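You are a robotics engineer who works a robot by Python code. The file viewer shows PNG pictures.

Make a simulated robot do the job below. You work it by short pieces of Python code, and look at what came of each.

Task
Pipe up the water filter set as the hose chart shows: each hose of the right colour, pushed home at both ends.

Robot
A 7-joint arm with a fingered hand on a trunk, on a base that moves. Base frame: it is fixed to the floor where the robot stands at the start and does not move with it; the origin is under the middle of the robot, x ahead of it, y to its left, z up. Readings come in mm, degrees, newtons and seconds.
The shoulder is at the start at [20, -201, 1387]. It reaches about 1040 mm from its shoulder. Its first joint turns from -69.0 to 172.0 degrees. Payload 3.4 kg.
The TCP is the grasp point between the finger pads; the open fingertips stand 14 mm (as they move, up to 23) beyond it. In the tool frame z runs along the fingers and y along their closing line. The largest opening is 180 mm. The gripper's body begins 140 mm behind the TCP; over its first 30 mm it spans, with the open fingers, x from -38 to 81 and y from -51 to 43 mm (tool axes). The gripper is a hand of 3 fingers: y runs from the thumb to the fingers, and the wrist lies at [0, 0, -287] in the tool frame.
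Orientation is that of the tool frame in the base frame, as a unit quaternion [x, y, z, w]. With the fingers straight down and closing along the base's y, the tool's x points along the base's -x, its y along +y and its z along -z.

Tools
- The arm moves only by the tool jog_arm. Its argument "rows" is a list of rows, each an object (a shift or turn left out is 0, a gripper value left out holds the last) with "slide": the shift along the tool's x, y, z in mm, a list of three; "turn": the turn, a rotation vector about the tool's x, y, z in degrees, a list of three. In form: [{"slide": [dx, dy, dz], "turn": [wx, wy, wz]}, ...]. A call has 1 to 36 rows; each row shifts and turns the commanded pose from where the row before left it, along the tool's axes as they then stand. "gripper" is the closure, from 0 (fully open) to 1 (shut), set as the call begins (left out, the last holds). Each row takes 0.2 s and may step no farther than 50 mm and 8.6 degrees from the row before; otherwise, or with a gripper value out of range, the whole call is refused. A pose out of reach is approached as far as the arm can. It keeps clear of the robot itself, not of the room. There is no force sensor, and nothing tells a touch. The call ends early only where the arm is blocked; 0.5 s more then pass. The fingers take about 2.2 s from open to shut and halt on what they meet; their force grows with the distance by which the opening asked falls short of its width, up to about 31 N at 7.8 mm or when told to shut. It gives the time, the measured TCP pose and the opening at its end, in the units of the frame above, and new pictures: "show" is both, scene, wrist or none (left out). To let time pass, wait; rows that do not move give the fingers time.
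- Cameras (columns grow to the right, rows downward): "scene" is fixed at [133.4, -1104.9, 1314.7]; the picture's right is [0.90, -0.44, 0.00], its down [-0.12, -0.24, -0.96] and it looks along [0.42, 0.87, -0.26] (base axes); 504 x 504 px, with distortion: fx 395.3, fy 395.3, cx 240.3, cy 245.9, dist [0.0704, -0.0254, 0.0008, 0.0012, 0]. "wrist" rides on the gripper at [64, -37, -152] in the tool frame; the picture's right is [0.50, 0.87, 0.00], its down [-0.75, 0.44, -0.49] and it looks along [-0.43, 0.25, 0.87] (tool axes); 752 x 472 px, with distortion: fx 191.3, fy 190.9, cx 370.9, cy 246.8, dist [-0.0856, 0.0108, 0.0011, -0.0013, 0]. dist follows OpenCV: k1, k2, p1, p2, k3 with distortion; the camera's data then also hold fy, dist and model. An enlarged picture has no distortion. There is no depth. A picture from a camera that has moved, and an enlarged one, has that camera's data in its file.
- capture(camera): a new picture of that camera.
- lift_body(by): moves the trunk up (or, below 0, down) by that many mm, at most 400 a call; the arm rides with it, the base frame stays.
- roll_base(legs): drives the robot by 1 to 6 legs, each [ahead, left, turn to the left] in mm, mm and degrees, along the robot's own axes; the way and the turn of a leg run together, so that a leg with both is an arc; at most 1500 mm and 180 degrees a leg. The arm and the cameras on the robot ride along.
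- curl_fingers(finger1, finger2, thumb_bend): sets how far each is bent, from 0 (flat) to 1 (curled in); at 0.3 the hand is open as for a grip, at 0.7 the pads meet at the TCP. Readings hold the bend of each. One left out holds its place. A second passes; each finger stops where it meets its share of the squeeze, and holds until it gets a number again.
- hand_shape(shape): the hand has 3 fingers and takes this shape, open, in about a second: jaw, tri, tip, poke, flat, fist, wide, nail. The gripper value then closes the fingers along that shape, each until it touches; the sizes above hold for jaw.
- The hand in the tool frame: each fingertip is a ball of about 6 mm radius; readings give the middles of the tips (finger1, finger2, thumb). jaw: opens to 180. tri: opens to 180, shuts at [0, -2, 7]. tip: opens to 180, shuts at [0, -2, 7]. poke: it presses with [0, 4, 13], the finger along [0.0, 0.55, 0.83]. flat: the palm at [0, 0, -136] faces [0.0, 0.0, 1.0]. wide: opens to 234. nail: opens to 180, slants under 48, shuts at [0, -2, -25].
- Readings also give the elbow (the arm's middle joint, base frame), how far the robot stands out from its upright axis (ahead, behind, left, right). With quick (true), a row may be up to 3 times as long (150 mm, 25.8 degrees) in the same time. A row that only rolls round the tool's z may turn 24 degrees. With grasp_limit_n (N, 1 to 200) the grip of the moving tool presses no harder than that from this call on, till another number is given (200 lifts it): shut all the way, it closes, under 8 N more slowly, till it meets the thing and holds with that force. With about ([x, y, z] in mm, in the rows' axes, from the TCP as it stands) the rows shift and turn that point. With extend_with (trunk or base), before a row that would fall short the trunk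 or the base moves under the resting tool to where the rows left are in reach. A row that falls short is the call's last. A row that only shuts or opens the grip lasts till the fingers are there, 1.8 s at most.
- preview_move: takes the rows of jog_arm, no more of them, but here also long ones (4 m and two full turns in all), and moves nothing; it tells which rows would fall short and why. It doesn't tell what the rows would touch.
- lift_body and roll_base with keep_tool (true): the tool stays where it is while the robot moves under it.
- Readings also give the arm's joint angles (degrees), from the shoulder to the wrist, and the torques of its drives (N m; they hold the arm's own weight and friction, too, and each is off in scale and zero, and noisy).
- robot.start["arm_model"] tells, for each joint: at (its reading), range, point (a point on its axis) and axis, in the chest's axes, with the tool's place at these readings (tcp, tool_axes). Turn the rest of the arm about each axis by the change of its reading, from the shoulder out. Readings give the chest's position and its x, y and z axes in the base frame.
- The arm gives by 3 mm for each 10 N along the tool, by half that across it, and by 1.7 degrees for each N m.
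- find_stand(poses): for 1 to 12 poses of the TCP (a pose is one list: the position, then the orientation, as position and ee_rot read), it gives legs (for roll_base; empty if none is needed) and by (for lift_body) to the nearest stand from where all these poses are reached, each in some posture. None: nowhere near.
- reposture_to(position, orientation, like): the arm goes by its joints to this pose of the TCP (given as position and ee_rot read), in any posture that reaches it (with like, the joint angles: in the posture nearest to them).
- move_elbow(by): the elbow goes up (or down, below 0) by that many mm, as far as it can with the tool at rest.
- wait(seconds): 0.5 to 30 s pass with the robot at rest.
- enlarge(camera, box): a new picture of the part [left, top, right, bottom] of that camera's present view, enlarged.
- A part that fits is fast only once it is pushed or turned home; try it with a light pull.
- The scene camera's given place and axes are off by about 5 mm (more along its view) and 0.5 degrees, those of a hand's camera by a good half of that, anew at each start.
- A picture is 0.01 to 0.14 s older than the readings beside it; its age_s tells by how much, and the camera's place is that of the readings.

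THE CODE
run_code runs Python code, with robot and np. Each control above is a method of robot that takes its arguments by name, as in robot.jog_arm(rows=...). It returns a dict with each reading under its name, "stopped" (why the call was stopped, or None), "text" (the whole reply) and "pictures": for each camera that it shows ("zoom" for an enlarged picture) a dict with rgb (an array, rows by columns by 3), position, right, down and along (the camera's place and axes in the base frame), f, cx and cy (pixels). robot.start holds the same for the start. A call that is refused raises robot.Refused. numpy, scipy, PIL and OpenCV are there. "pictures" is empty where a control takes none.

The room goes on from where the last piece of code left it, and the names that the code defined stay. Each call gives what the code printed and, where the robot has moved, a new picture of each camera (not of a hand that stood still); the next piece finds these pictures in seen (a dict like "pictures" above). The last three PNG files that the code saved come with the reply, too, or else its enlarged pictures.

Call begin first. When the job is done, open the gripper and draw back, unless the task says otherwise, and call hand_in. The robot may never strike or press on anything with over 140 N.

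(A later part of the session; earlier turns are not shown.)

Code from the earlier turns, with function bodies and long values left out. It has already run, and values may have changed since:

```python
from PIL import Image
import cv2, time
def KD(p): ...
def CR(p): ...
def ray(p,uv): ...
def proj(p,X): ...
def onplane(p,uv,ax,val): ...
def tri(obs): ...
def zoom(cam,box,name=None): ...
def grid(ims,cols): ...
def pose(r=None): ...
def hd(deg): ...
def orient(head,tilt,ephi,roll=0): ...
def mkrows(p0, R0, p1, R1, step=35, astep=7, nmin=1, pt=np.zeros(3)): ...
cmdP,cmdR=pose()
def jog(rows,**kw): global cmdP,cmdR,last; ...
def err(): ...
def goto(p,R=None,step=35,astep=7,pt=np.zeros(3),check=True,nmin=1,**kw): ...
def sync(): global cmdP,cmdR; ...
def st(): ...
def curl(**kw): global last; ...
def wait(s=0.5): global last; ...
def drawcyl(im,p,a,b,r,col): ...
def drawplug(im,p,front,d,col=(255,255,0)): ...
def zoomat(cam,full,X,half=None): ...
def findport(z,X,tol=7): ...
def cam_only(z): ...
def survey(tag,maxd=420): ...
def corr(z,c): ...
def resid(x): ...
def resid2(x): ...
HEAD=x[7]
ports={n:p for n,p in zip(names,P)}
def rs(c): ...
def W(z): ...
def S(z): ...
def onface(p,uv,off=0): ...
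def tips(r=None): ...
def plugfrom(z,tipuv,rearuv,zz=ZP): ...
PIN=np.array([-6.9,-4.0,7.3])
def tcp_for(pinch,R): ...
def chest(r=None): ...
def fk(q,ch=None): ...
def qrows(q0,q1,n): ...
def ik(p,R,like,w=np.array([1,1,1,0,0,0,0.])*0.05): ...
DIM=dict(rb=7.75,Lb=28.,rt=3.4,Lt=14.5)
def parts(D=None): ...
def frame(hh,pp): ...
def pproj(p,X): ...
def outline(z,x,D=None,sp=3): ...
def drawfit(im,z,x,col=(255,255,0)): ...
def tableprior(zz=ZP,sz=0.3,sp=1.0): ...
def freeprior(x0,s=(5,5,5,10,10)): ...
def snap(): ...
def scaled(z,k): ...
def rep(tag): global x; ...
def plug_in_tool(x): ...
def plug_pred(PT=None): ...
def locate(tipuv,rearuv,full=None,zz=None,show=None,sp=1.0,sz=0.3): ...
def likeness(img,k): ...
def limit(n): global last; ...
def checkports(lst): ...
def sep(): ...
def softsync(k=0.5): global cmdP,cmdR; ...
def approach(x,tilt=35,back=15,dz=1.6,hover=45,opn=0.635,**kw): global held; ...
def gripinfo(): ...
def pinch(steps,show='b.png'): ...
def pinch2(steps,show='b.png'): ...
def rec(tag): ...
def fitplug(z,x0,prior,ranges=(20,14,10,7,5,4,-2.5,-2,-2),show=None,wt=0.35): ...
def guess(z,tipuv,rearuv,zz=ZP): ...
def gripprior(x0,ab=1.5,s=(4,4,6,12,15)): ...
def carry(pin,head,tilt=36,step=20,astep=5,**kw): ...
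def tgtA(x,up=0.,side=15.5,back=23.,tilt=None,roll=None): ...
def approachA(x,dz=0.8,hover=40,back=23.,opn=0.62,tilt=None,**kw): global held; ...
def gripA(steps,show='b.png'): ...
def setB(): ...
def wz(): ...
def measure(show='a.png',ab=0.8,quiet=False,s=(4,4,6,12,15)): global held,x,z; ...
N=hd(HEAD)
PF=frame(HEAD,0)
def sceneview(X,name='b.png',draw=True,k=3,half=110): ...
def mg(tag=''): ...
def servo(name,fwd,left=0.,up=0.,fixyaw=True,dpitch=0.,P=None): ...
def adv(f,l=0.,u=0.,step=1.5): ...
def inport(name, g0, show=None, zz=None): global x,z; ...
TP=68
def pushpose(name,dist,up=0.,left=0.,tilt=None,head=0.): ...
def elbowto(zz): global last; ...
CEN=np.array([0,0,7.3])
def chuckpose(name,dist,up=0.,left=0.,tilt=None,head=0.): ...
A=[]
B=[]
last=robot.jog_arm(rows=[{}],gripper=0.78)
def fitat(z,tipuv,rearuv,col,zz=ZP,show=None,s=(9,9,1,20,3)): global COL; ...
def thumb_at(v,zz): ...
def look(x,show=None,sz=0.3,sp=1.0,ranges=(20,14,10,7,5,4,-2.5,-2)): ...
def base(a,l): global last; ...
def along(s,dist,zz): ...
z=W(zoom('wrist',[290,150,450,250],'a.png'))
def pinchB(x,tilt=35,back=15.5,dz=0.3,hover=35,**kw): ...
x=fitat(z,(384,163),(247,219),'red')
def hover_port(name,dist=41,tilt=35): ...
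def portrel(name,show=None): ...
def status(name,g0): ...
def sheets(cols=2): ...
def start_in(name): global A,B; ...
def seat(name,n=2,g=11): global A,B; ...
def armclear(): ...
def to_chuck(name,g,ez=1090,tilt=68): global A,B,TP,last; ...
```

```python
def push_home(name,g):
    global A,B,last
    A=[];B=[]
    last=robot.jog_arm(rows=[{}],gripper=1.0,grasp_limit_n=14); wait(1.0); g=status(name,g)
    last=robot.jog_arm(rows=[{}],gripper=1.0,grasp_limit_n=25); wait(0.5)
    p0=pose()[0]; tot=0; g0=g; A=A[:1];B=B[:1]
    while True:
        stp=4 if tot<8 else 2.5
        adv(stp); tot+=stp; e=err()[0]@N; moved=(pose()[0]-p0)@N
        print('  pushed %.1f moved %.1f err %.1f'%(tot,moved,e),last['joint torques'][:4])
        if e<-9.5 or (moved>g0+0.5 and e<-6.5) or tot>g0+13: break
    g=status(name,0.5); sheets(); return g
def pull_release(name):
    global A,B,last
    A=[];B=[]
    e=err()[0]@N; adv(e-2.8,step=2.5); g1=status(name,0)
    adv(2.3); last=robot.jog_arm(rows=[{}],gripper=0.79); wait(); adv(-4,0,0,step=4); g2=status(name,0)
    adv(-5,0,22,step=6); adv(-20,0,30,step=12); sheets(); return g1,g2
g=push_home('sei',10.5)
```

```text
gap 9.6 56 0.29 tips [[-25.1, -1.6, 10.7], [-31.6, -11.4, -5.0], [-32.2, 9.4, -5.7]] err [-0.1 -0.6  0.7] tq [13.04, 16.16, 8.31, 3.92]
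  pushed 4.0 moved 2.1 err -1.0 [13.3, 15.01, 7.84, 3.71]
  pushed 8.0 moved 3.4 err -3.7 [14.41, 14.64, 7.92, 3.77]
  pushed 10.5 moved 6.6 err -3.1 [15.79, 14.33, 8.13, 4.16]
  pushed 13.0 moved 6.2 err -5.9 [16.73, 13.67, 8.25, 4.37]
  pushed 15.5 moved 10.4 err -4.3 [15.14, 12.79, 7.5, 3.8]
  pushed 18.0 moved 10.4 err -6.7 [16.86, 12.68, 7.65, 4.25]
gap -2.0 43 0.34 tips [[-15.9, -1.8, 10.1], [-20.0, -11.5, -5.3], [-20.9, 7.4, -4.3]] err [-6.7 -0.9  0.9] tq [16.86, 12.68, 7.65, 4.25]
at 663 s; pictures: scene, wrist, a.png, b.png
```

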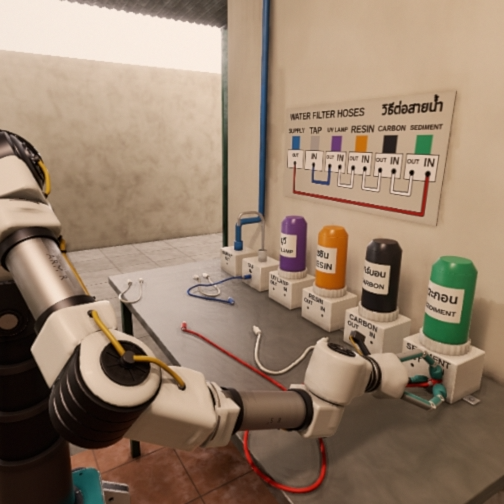

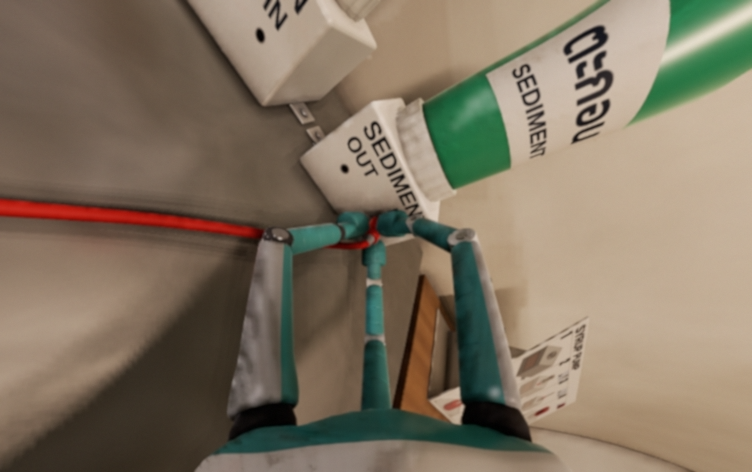

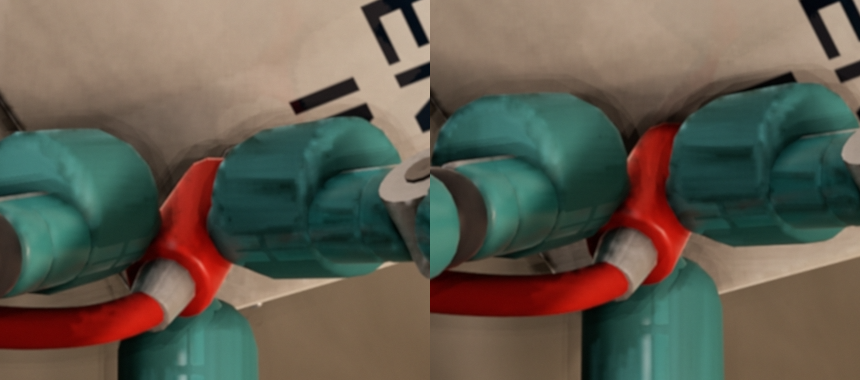

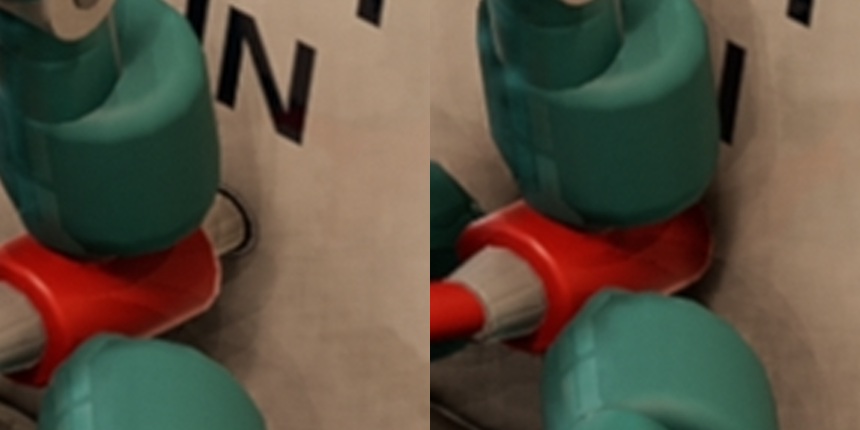

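```python
print(pull_release('sei')); st()
```

```text
gap -1.0 43 0.47 tips [[-16.0, -0.8, 9.4], [-20.0, -10.4, -6.0], [-20.9, 8.4, -4.9]] err [2.8 0.1 0.2] tq [9.37, 14.72, 5.38, 3.63]
gap -1.8 113 0.52 tips [[-13.5, -1.3, 22.1], [-27.8, -22.7, -14.2], [-27.0, 20.5, -13.7]] err [-0.6 -0.7 -1.3] tq [14.15, 16.22, 8.87, 3.83]
(np.float64(-1.0268676791708773), np.float64(-1.7650329920479584))
t 671.3 pos [756.9, -634.6, 892.3] err [-1.04  0.25 -2.38] [-0.03 -0.07 -0.  ] q [17.6, 64.9, -39.9, 88.5, -18.5, -9.7, 146.5] elb [143.4, -711.0, 1085.8]
at 671 s; pictures: scene, wrist, a.png, b.png
```

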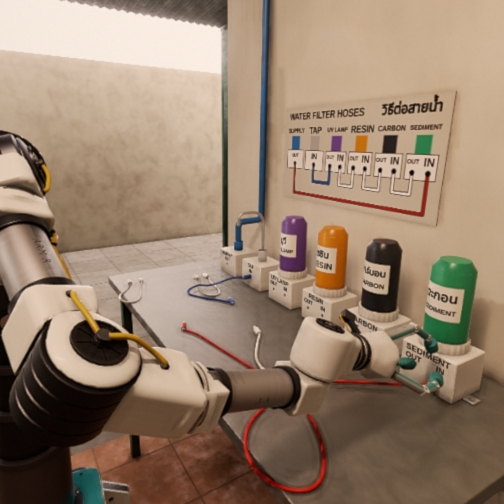

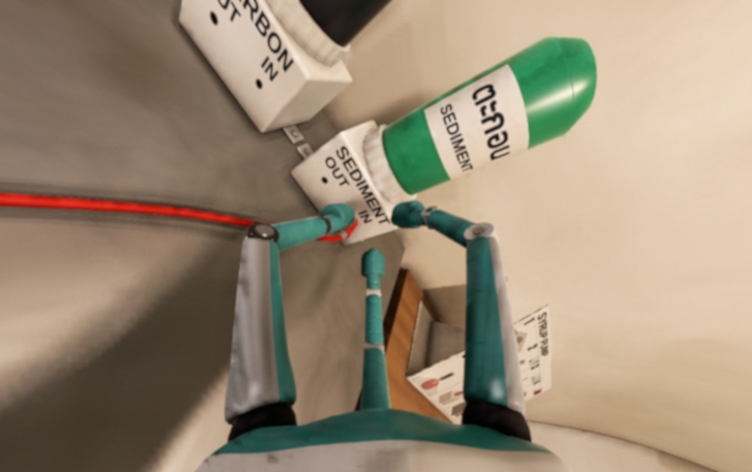

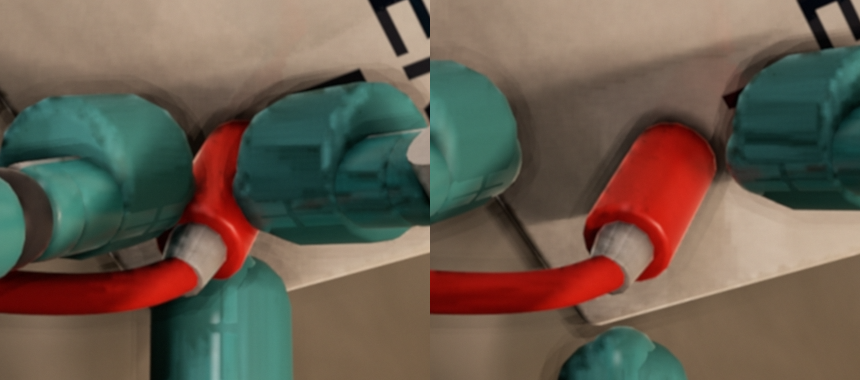

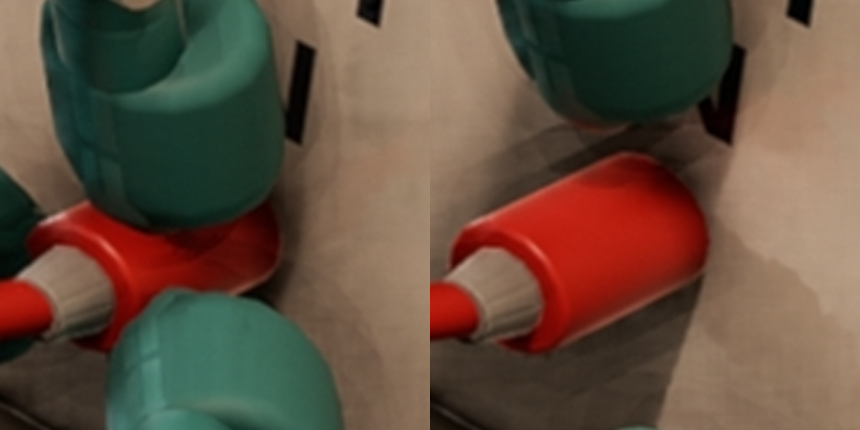

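```python
sync(); goto([715,-520,930],orient(HEAD,45,30),step=25); goto([690,-400,910],orient(5,35,30),step=25); setB(); st()
z=W(zoom('wrist',[290,150,450,250],'a.png'))
```

```text
[1.0, 0.63, 0.63]
t 680.6 pos [689.1, -400.7, 912.3] err [-0.9 -0.7  2.3] [ 0.12 -0.03  0.08] q [62.2, 57.9, -77.4, 120.2, 39.3, -68.6, 122.9] elb [273.0, -683.3, 1147.5]
at 681 s; pictures: scene, wrist, a.png
```

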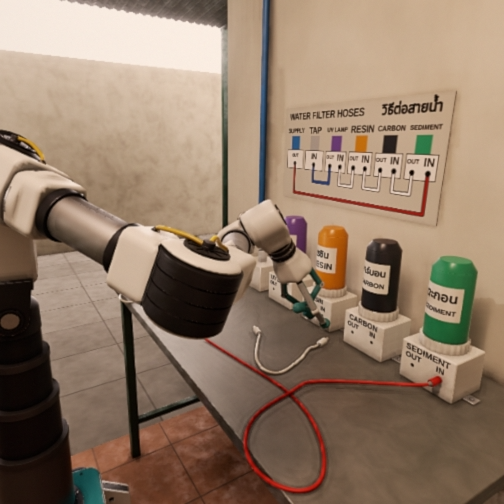

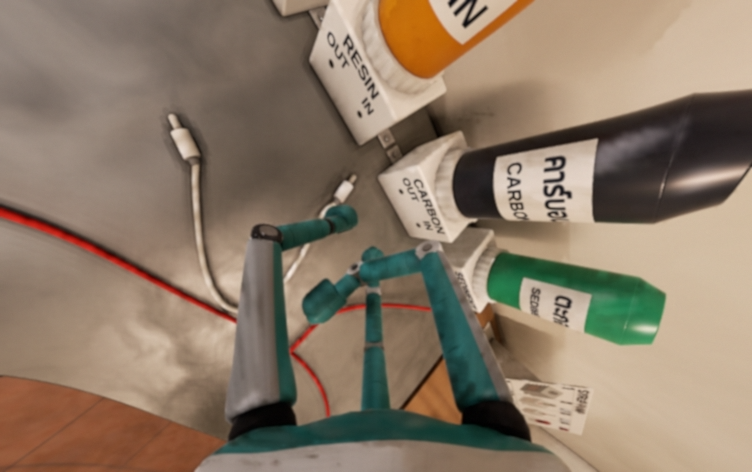

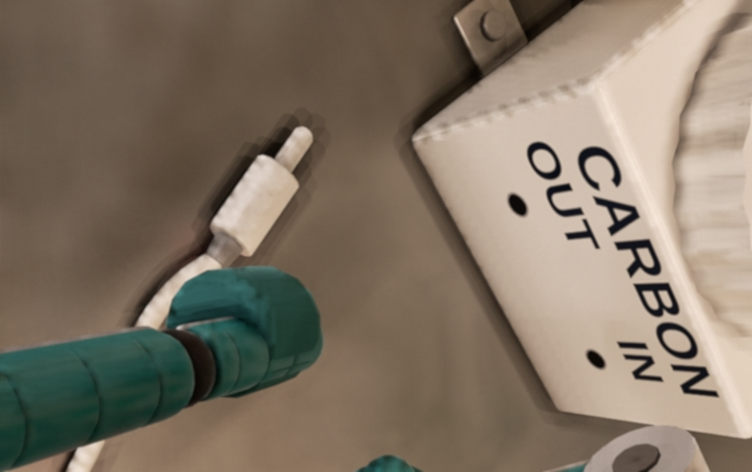

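```python
x=fitat(z,(307,128),(229,243),'white'); x[2]=808;x[4]=0.5
pinchB(x)
carry(along(-420,50,822),12,35,step=8,astep=3); mg()
carry(along(-500,48,835),8,35,step=8,astep=3); mg()
carry(along(-585,48,840),8,35,step=8,astep=3); mg()
hover_port('seo'); portrel('seo'); sceneview(ports['seo']);
```

```text
white [ 737.88 -359.64  807.96   21.93   -0.07] {'n': 102, 'of': 102, 'med': 0.13}
look [ 737.83 -360.21  808.11   22.16    0.33] {'n': 172, 'of': 175, 'med': 0.26}
look [ 739.24 -360.36  808.22   22.26    0.33] {'n': 182, 'of': 182, 'med': 0.17}
look [ 738.5  -359.54  808.33   22.04    0.38] {'n': 162, 'of': 184, 'med': 0.3}
tips in plug frame [[-15.5, -18.2, -0.8], [-15.0, 14.4, -0.0]]
t 689.2 pos [727.6, -365.6, 819.0] err [ 0.61 -0.21  0.04] [ 0.03 -0.26 -0.28] q [58.1, 51.9, -81.2, 105.0, 41.0, -49.5, 103.1] elb [289.5, -654.8, 1116.3]
lifted t 696.5 plug [ 738.21 -356.32  812.65   25.32   -0.46] {'n': 120, 'of': 189, 'med': 0.28} tool [ 6.74 -1.53 16.64] tilt 35.7 az 26.0
  back 15.1 above -0.2 side -2.6 sep 23.8
 t 698.5 plug [ 757.05 -417.3   820.89   13.98    0.43] {'n': 120, 'of': 189, 'med': 0.22} tool [ 4.81 -1.19 15.05] tilt 34.4 az 27.8
  back 12.8 above -0.0 side -1.5 sep 23.1
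 t 701.2 plug [ 768.7  -498.22  835.83    7.      4.83] {'n': 114, 'of': 190, 'med': 0.25} tool [ 5.6   0.21 15.56] tilt 30.3 az 31.4
  back 14.6 above 0.5 side -1.1 sep 23.7
 t 705.1 plug [ 775.73 -585.47  841.23    4.47    8.93] {'n': 123, 'of': 193, 'med': 0.22} tool [ 5.5   1.88 14.87] tilt 26.2 az 34.1
  back 15.3 above 0.3 side -0.6 sep 24.3
hover t 706.8 plug [ 781.25 -567.36  840.52    4.42    9.74] {'n': 123, 'of': 193, 'med': 0.28} tool [ 6.8  -0.12 14.96] tilt 25.3 az 31.4
  back 15.4 above 0.6 side -2.3 sep 24.3
port seen [0.22 0.66 0.  ] tip rel (fwd,left,up) [-8.82  3.88  2.73] yaw -1.0 pitch 9.7
 t 708.3 plug [ 785.54 -574.23  837.07    4.22    8.66] {'n': 125, 'of': 193, 'med': 0.27} tool [ 4.64  1.74 14.67] tilt 26.3 az 32.2
  back 14.5 above 0.4 side 0.2 sep 24.3
port seen [-0.41 -1.48  0.  ] tip rel (fwd,left,up) [-4.52 -1.28 -1.02] yaw -1.2 pitch 8.7
at 708 s; pictures: scene, wrist, a.png, b.png
```

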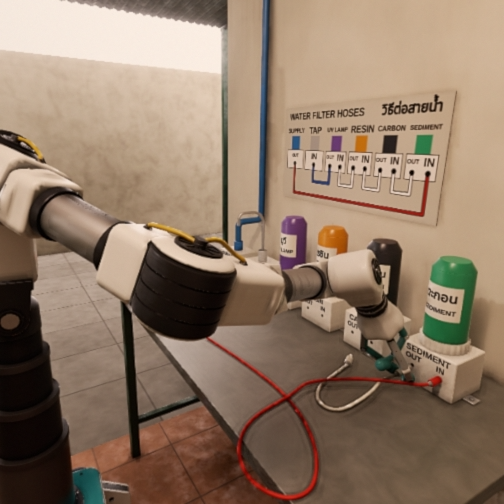

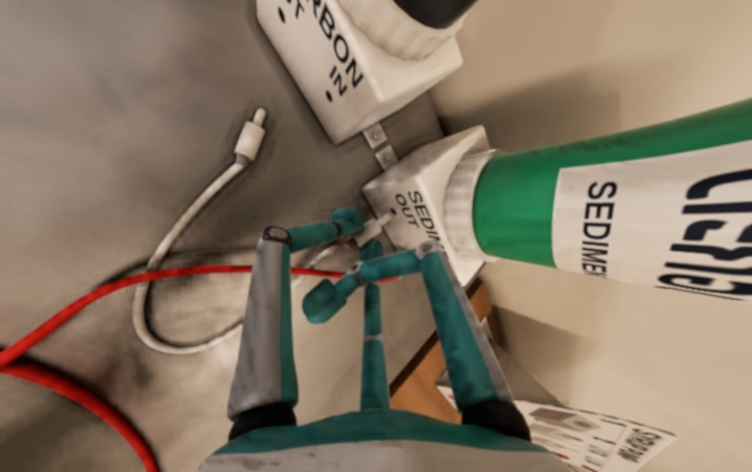

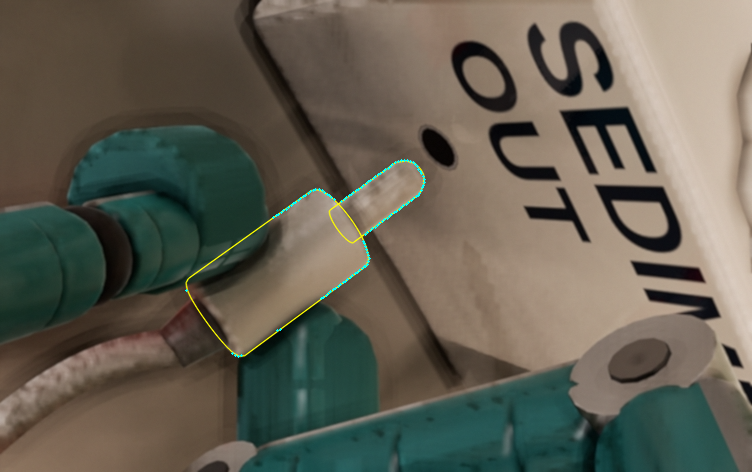

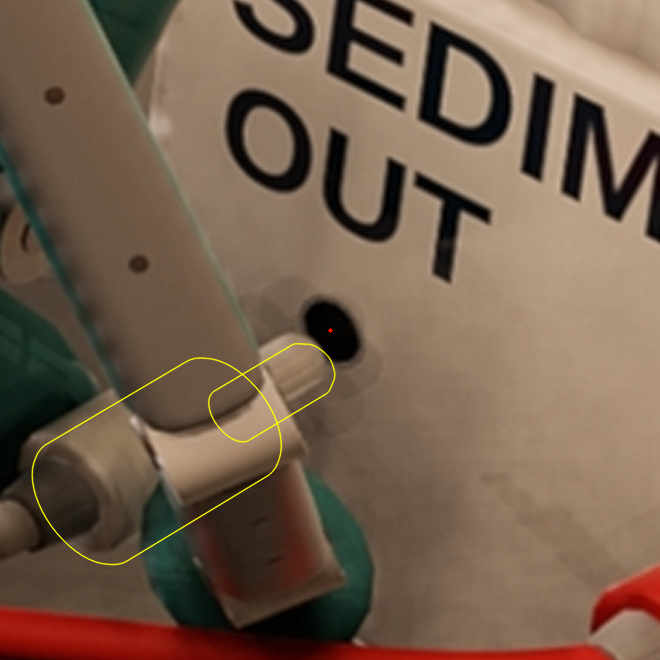

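```python
g=start_in('seo')
```

```text
port seen [-0.41 -1.48  0.  ] tip rel (fwd,left,up) [-4.52 -1.28 -1.02] yaw -1.2 pitch 8.7
gap 19.2 57 0.67 tips [[-30.8, -12.8, -2.7], [-32.4, 11.5, -3.1]] err [1.6 1.6 0. ] tq [19.7, 7.97, 10.76, 1.83]
gap 15.9 56 0.48 tips [[-29.3, -13.0, -2.7], [-30.9, 11.2, -3.1]] err [ 0.2  1.3 -0.9] tq [19.84, 7.48, 10.75, 1.86]
gap 13.3 58 0.37 tips [[-27.7, -12.7, -1.1], [-29.3, 11.6, -1.5]] err [-0.7  1.7 -1.1] tq [20.87, 7.0, 11.15, 1.54]
gap 10.7 59 0.42 tips [[-26.3, -11.7, -0.8], [-27.3, 11.4, -0.7]] err [-1.2  1.5 -1.6] tq [21.89, 6.36, 11.67, 1.74]
at 714 s; pictures: scene, wrist, a.png, b.png
```

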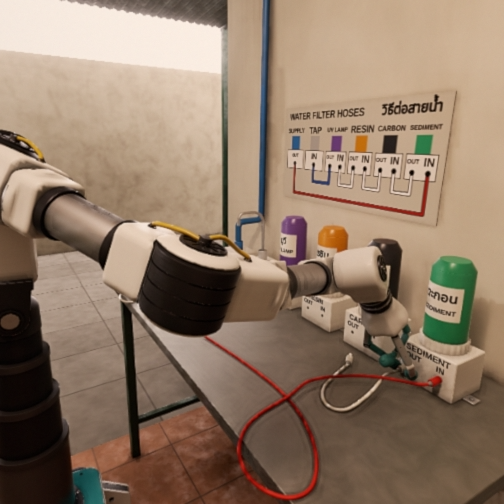

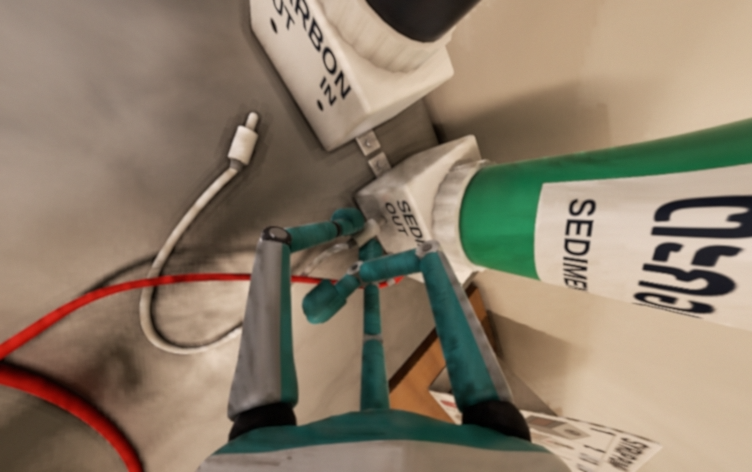

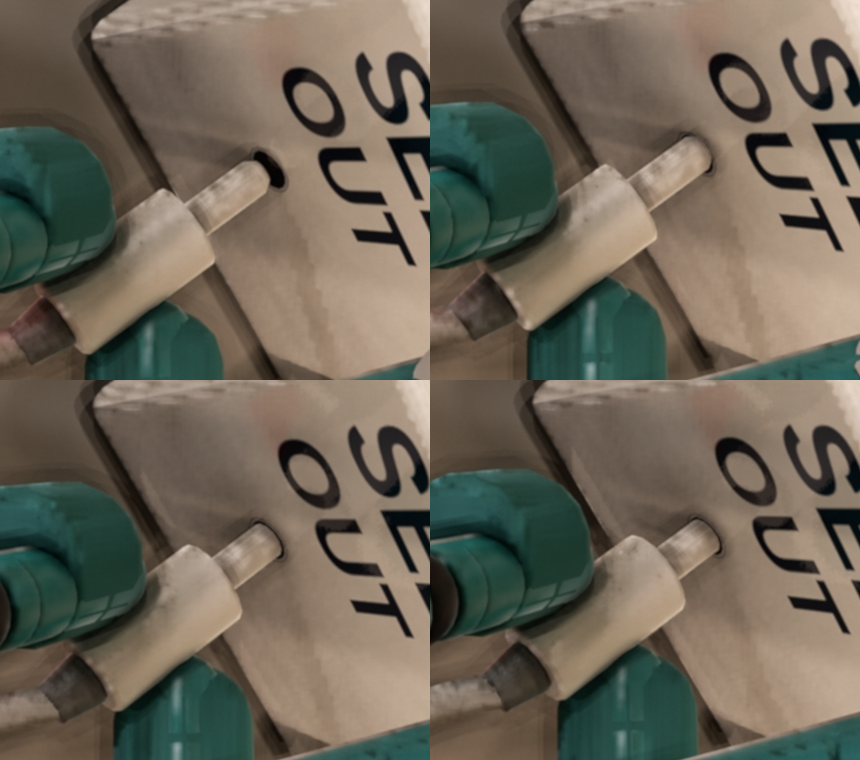

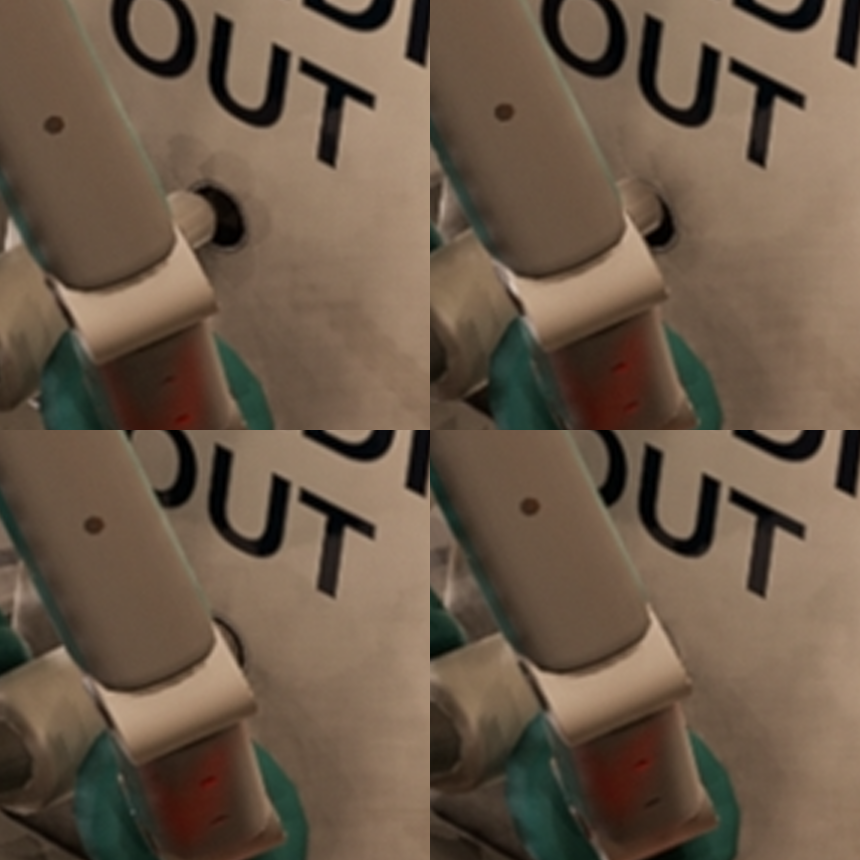

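```python
g=seat('seo')
if g<12.5: g=to_chuck('seo',10.2,tilt=64)
```

```text
gap 10.0 55 0.47 tips [[-24.9, -11.0, -0.3], [-25.1, 12.1, 0.5]] err [-1.5  2.2 -0.4] tq [22.2, 6.01, 12.15, 1.8]
gap 10.4 46 0.49 tips [[-23.6, -12.6, -1.2], [-22.7, 11.5, -0.1]] err [-1.6  1.6 -1. ] tq [22.43, 5.68, 12.19, 1.75]
gap 10.2 127 0.16 tips [[-20.0, -19.3, -0.4], [-21.1, 14.4, -1.6]] err [ 1.3  1.1 -1.3] tq [20.47, 7.21, 10.54, 1.73]
gap 10.3 126 0.12 tips [[-20.0, -19.2, -0.4], [-21.1, 14.5, -1.6]] err [ 1.3  1.2 -1.3] tq [20.33, 7.1, 10.52, 1.71]
arm pts z [1105. 1052. 1024. 1000.] x [172. 275. 503. 552.] q [30.2, 66.7, -56.0, 97.3, -6.8, -21.4, 140.4]
arm pts z [1061. 1004.  973.  949.] x [177. 279. 514. 563.] q [25.4, 59.4, -51.0, 88.8, -12.4, -17.8, 139.8]
gap 12.8 109 0.59 tips [[-17.0, -1.0, 25.0], [-31.9, -22.9, -9.2], [-32.9, 21.3, -9.0]] err [ 0.5 -0.5  1.3] tq [12.62, 14.3, 7.18, 3.44]
plug at grip [-31.3   2.   -1.2] centre [-28.2  -0.5   0.3]
at 732 s; pictures: scene, wrist, a.png, b.png
```

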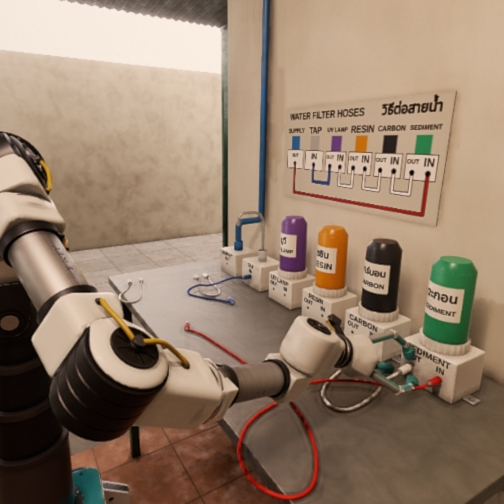

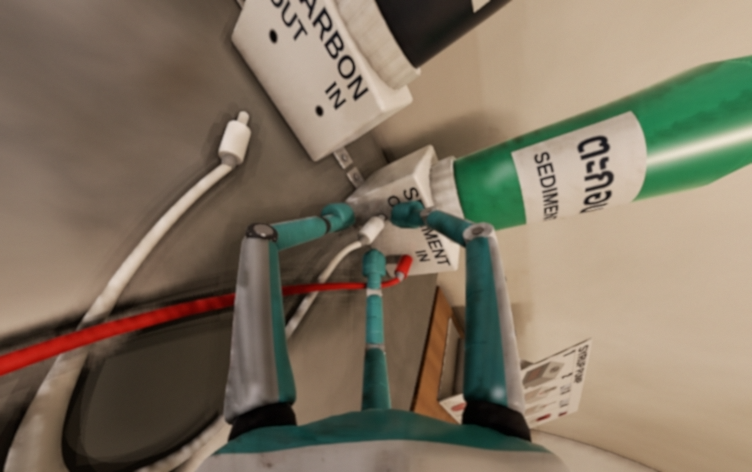

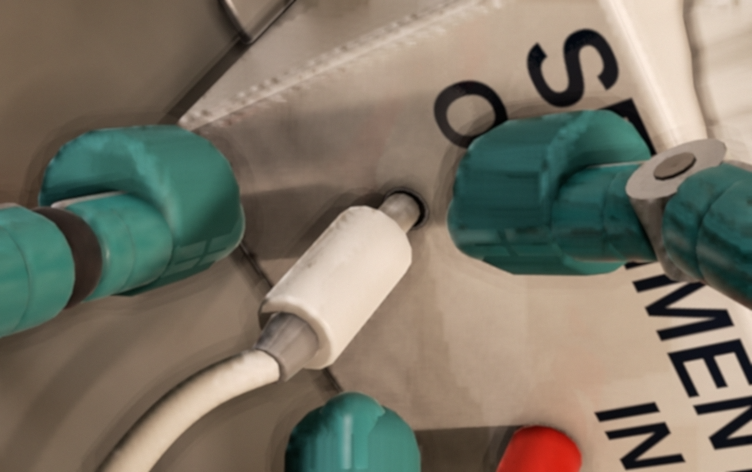

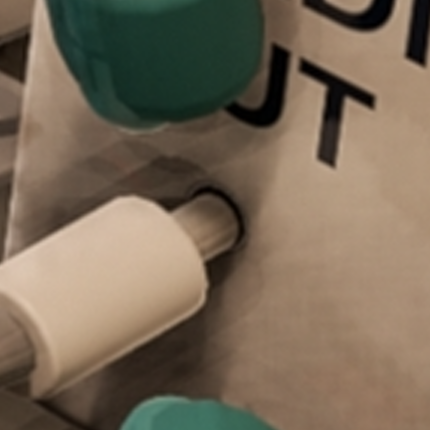

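```python
adv(-1.5,0.7,-1.0)
g=push_home('seo',11.5)
if g<1.5:
    A0,B0=A[:],B[:]; print(pull_release('seo')); A=A0+A;B=B0+B; sheets()
```

```text
few edges
few edges
few edges
gap 11.5 0 9 tips [[-29.3, 6.0, 3.7], [-30.6, -0.1, 0.2], [-32.4, 6.7, -1.9]] err [-2.   4.  -0.6] tq [14.44, 15.71, 9.37, 2.46]
  pushed 4.0 moved 4.2 err -1.0 [14.73, 15.37, 9.53, 3.71]
  pushed 8.0 moved 7.5 err -1.7 [14.68, 15.04, 9.48, 3.8]
  pushed 10.5 moved 10.9 err -0.7 [14.71, 14.65, 9.55, 3.73]
  pushed 13.0 moved 13.5 err -0.7 [15.3, 14.37, 9.51, 3.64]
  pushed 15.5 moved 16.1 err -0.6 [15.37, 14.52, 9.53, 3.68]
  pushed 18.0 moved 17.3 err -1.9 [15.2, 14.29, 9.51, 3.69]
  pushed 20.5 moved 22.3 err 0.6 [15.49, 14.38, 9.57, 3.78]
  pushed 23.0 moved 22.4 err -1.8 [16.65, 12.63, 10.25, 3.99]
  pushed 25.5 moved 22.9 err -3.8 [18.3, 11.58, 10.87, 4.24]
few edges
few edges
few edges
gap 0.5 13 9 tips [[-12.7, 12.7, -5.4], [-7.8, 6.4, 14.0], [-9.0, -4.1, 3.3]] err [-3.8  0.4 -0.4] tq [18.3, 11.58, 10.87, 4.24]
few edges
few edges
few edges
gap 3.0 11 9 tips [[-16.1, 11.5, -5.2], [-9.3, 6.4, 12.6], [-12.5, -4.0, 2.5]] err [-0.7  0.6 -1.2] tq [15.58, 14.61, 9.49, 3.57]
few edges
few edges
gap -1.1 16 0.31 tips [[-4.4, 6.2, 17.9], [-21.1, -16.6, -15.5], [-20.9, 26.9, -15.6]] err [-3.8  5.2 -3.7] tq [22.08, 19.7, 16.52, 0.97]
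(np.float64(2.9999999999999853), np.float64(-1.1364975189078266))
at 762 s; pictures: scene, wrist, a.png, b.png
```

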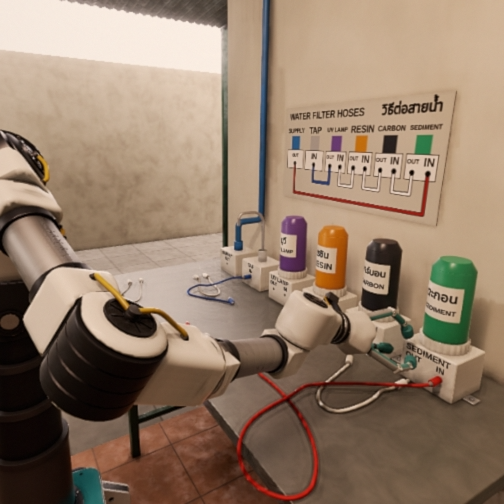

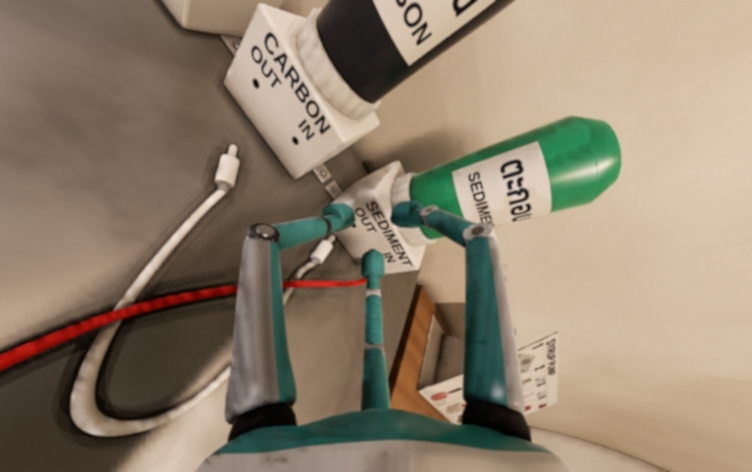

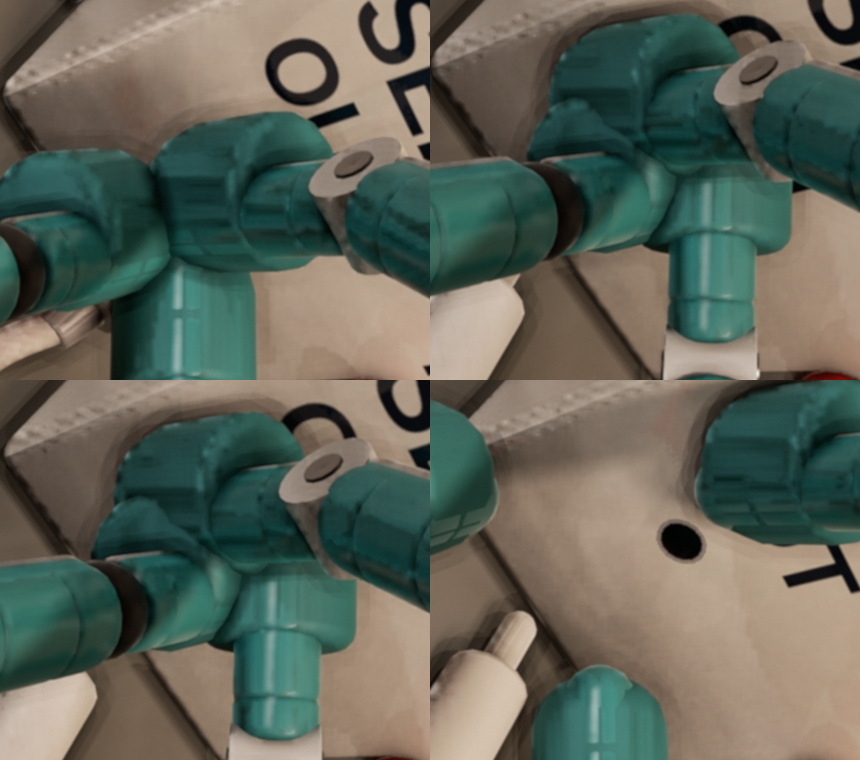

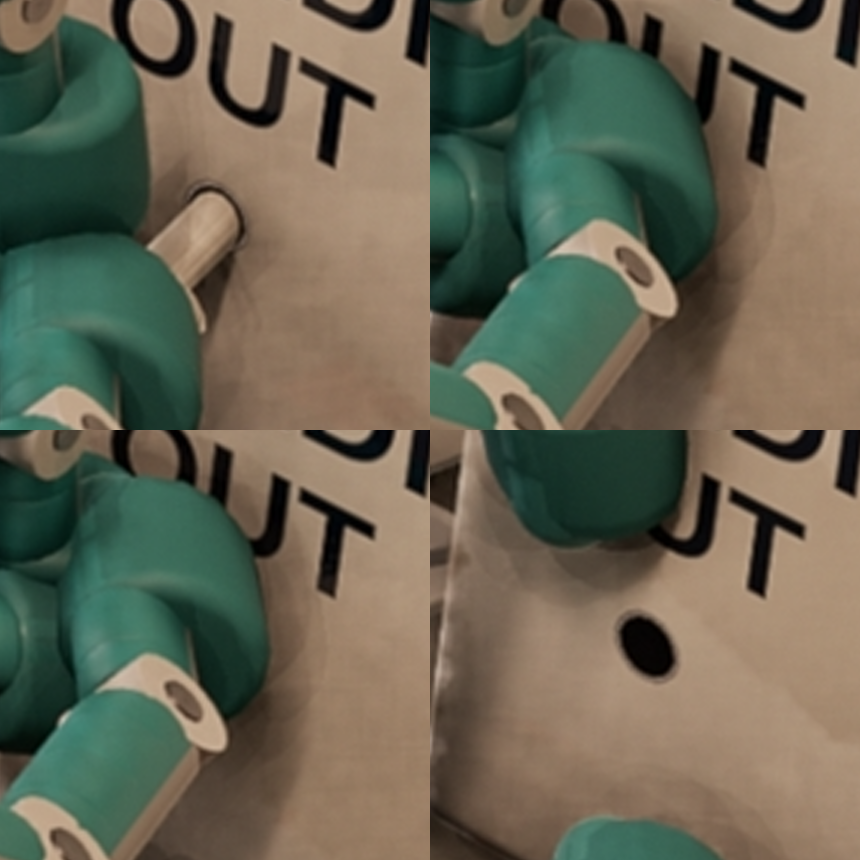

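```python
import inspect
sync(); goto([715,-520,930],orient(HEAD,45,30)); goto([700,-520,940],orient(HEAD,35,30)); setB()
st()
names=[k for k,v in globals().items() if callable(v) and getattr(v,'__module__',None) in ('__main__',None,'builtins') and not k.startswith('_')]
print(names)
```

```text
[1.0, 0.63, 0.62]
t 769.9 pos [698.8, -520.0, 939.8] err [-1.2  0.  -0.2] [ 0.04 -0.29 -0.18] q [63.4, 69.4, -73.2, 116.0, 50.9, -59.9, 108.6] elb [219.0, -721.7, 1184.8]
['KD', 'CR', 'ray', 'proj', 'onplane', 'tri', 'zoom', 'grid', 'pose', 'hd', 'orient', 'mkrows', 'jog', 'err', 'goto', 'sync', 'st', 'curl', 'wait', 'drawcyl', 'drawplug', 'zoomat', 'findport', 'cam_only', 'survey', 'corr', 'resid', 'resid2', 'rs', 'W', 'S', 'onface', 'tips', 'plugfrom', 'tcp_for', 'chest', 'fk', 'qrows', 'ik', 'parts', 'frame', 'pproj', 'outline', 'drawfit', 'fitplug', 'tableprior', 'freeprior', 'snap', 'scaled', 'rep', 'plug_in_tool', 'plug_pred', 'wz', 'measure', 'locate', 'look', 'approach', 'likeness', 'limit', 'checkports', 'sep', 'pinch', 'softsync', 'gripinfo', 'pinch2', 'rec', 'guess', 'gripprior', 'carry', 'tgtA', 'approachA', 'gripA', 'setB', 'portrel', 'sceneview', 'mg', 'servo', 'adv', 'status', 'inport', 'pushpose', 'elbowto', 'chuckpose', 'fitat', 'thumb_at', 'base', 'along', 'pinchB', 'hover_port', 'sheets', 'start_in', 'seat', 'armclear', 'to_chuck', 'push_home', 'pull_release']
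at 770 s; pictures: scene, wrist
```

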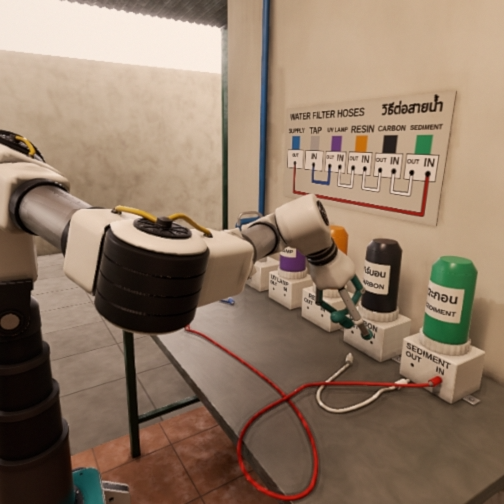

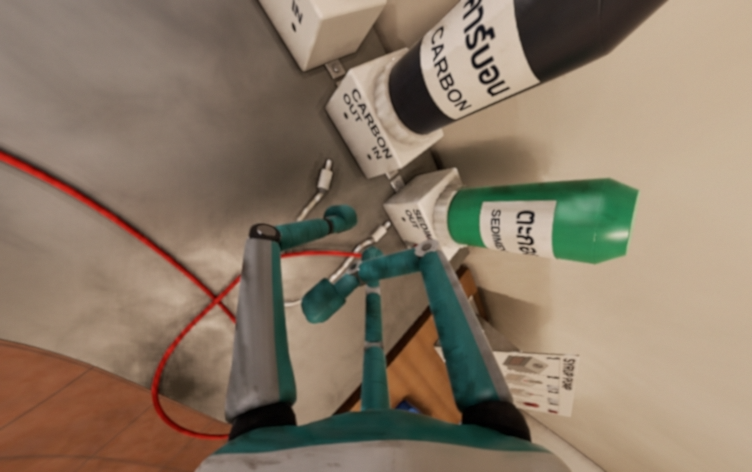

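```python
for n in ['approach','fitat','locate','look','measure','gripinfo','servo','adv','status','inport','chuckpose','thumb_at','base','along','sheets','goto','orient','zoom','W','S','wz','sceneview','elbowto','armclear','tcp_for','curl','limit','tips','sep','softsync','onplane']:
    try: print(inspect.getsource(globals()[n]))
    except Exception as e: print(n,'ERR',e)
print(PIN,CEN,DIM)
zoom('scene',[230,330,470,510],'a.png')
zoom('wrist',[140,130,440,430],'b.png')
```

```text
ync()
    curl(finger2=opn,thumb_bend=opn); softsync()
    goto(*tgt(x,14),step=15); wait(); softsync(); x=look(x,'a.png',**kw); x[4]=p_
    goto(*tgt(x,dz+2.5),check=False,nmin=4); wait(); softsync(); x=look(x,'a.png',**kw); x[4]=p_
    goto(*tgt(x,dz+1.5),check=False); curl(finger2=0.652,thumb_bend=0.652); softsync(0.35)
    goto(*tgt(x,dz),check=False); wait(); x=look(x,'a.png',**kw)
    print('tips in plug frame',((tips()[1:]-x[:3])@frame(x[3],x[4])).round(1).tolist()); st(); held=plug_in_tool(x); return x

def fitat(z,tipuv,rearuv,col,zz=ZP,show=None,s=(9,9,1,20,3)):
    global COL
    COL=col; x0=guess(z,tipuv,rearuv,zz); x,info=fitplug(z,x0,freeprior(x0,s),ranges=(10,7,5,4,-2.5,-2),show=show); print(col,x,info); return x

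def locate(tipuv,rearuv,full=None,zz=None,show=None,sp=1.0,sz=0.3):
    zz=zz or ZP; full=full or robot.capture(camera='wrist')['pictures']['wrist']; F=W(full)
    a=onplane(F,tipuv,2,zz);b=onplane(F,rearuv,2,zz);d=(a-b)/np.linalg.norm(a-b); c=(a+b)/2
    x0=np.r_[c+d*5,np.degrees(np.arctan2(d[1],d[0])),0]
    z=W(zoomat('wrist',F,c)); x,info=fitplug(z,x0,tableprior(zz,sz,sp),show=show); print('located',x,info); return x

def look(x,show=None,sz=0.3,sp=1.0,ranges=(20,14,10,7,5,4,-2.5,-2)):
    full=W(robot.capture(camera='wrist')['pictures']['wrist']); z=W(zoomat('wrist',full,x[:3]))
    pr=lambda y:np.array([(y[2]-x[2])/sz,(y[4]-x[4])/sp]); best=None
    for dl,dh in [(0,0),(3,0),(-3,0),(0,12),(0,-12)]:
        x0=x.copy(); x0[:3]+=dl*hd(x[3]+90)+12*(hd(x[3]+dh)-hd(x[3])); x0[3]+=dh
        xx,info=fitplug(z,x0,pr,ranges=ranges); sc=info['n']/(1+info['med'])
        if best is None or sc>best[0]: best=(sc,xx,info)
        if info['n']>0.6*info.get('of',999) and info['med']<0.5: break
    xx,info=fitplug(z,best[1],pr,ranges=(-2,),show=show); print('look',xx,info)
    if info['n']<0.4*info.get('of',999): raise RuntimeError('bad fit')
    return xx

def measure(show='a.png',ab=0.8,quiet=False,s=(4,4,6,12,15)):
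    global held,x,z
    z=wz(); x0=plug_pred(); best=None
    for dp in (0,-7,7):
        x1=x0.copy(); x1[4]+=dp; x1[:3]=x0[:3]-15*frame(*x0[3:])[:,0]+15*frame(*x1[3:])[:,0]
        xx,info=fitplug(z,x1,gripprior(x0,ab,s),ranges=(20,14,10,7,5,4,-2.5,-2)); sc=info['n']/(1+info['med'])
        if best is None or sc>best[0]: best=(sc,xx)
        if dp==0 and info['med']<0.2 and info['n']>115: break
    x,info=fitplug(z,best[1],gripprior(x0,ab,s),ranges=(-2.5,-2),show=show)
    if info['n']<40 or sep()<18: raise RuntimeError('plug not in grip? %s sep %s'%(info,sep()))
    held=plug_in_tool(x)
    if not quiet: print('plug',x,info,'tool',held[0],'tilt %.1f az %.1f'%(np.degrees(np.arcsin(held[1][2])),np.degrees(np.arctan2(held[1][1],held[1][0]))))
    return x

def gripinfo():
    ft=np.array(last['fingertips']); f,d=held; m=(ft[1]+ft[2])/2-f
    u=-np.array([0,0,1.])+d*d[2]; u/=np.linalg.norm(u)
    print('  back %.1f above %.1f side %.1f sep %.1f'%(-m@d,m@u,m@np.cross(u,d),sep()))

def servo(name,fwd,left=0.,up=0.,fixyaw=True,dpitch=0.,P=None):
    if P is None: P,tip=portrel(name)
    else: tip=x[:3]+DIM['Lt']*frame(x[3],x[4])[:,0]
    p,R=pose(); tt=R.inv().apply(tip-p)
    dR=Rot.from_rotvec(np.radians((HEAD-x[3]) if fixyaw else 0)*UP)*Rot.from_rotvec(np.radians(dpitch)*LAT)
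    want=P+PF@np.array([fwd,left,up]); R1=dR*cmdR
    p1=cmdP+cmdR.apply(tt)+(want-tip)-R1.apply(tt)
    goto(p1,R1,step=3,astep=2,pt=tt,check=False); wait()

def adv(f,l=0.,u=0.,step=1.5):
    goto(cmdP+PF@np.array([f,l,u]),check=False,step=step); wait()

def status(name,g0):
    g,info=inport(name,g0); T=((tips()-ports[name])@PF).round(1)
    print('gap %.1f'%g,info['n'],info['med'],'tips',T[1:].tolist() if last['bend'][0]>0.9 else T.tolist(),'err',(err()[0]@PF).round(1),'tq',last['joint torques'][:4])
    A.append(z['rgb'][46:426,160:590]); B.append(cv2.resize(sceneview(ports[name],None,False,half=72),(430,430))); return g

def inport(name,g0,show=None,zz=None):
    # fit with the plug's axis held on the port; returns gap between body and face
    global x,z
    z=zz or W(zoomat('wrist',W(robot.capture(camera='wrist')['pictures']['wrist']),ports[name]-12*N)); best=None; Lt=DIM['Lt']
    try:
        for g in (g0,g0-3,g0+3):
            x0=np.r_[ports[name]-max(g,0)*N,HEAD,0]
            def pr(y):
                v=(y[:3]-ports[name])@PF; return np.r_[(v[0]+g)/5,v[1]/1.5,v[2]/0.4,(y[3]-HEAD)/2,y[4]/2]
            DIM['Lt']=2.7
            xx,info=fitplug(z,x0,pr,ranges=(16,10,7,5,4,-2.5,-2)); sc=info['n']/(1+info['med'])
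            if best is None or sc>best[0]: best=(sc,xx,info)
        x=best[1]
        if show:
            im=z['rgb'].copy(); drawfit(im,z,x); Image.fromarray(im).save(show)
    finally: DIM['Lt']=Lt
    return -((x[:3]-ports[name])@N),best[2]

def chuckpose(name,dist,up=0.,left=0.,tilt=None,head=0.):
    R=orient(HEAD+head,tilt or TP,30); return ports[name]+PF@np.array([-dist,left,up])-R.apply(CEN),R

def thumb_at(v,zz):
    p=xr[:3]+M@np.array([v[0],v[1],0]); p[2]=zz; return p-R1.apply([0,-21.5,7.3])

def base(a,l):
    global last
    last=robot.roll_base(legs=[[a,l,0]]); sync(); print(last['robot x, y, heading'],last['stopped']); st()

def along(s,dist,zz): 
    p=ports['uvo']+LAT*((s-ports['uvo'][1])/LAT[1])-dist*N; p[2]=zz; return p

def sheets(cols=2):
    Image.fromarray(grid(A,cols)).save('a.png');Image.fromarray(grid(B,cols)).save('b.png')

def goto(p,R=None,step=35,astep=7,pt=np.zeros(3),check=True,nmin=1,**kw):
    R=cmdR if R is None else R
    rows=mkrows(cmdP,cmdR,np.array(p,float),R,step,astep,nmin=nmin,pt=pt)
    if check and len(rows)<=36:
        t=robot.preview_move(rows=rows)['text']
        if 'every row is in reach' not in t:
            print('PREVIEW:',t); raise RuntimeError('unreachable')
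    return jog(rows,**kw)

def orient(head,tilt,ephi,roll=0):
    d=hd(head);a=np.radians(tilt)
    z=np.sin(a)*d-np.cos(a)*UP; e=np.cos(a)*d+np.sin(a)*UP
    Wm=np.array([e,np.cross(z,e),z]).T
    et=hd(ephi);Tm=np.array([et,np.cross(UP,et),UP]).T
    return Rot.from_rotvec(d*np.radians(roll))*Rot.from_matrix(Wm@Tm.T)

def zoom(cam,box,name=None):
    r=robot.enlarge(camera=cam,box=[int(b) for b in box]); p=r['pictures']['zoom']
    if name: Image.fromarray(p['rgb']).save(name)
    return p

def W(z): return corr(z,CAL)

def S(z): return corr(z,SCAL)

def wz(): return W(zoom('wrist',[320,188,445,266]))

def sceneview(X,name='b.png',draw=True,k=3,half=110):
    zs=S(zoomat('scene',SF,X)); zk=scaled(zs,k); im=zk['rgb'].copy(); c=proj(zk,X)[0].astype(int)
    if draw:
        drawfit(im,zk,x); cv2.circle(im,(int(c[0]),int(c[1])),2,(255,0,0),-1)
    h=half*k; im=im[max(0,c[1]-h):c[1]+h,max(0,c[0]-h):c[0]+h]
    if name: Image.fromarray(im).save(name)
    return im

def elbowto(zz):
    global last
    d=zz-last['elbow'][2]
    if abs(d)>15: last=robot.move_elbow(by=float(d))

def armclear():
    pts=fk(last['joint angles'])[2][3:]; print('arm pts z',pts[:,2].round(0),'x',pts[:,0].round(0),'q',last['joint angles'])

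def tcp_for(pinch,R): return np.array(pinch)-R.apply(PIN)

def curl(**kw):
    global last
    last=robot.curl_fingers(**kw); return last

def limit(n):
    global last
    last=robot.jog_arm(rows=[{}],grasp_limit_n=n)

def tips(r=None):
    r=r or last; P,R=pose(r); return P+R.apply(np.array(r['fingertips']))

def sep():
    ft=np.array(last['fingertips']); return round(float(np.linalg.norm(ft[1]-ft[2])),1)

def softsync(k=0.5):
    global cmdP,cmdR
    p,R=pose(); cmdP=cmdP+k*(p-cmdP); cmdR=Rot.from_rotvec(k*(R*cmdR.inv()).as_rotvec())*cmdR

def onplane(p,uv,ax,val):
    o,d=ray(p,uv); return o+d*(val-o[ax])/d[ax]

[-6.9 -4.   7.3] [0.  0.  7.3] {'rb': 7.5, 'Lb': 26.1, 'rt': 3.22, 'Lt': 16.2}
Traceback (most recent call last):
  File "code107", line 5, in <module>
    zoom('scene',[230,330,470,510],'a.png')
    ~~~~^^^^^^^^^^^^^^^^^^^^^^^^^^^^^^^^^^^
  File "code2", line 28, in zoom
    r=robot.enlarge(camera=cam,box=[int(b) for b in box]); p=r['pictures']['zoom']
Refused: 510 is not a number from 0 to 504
at 770 s; pictures: none, as the robot has not moved
```

```python
zs=S(zoom('scene',[230,330,470,504],'a.png'))
zw=W(zoom('wrist',[140,130,440,430],'b.png'))
zoom('scene',[300,340,460,430],'c.png')
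```

```text
at 770 s; pictures: a.png, b.png, c.png
```

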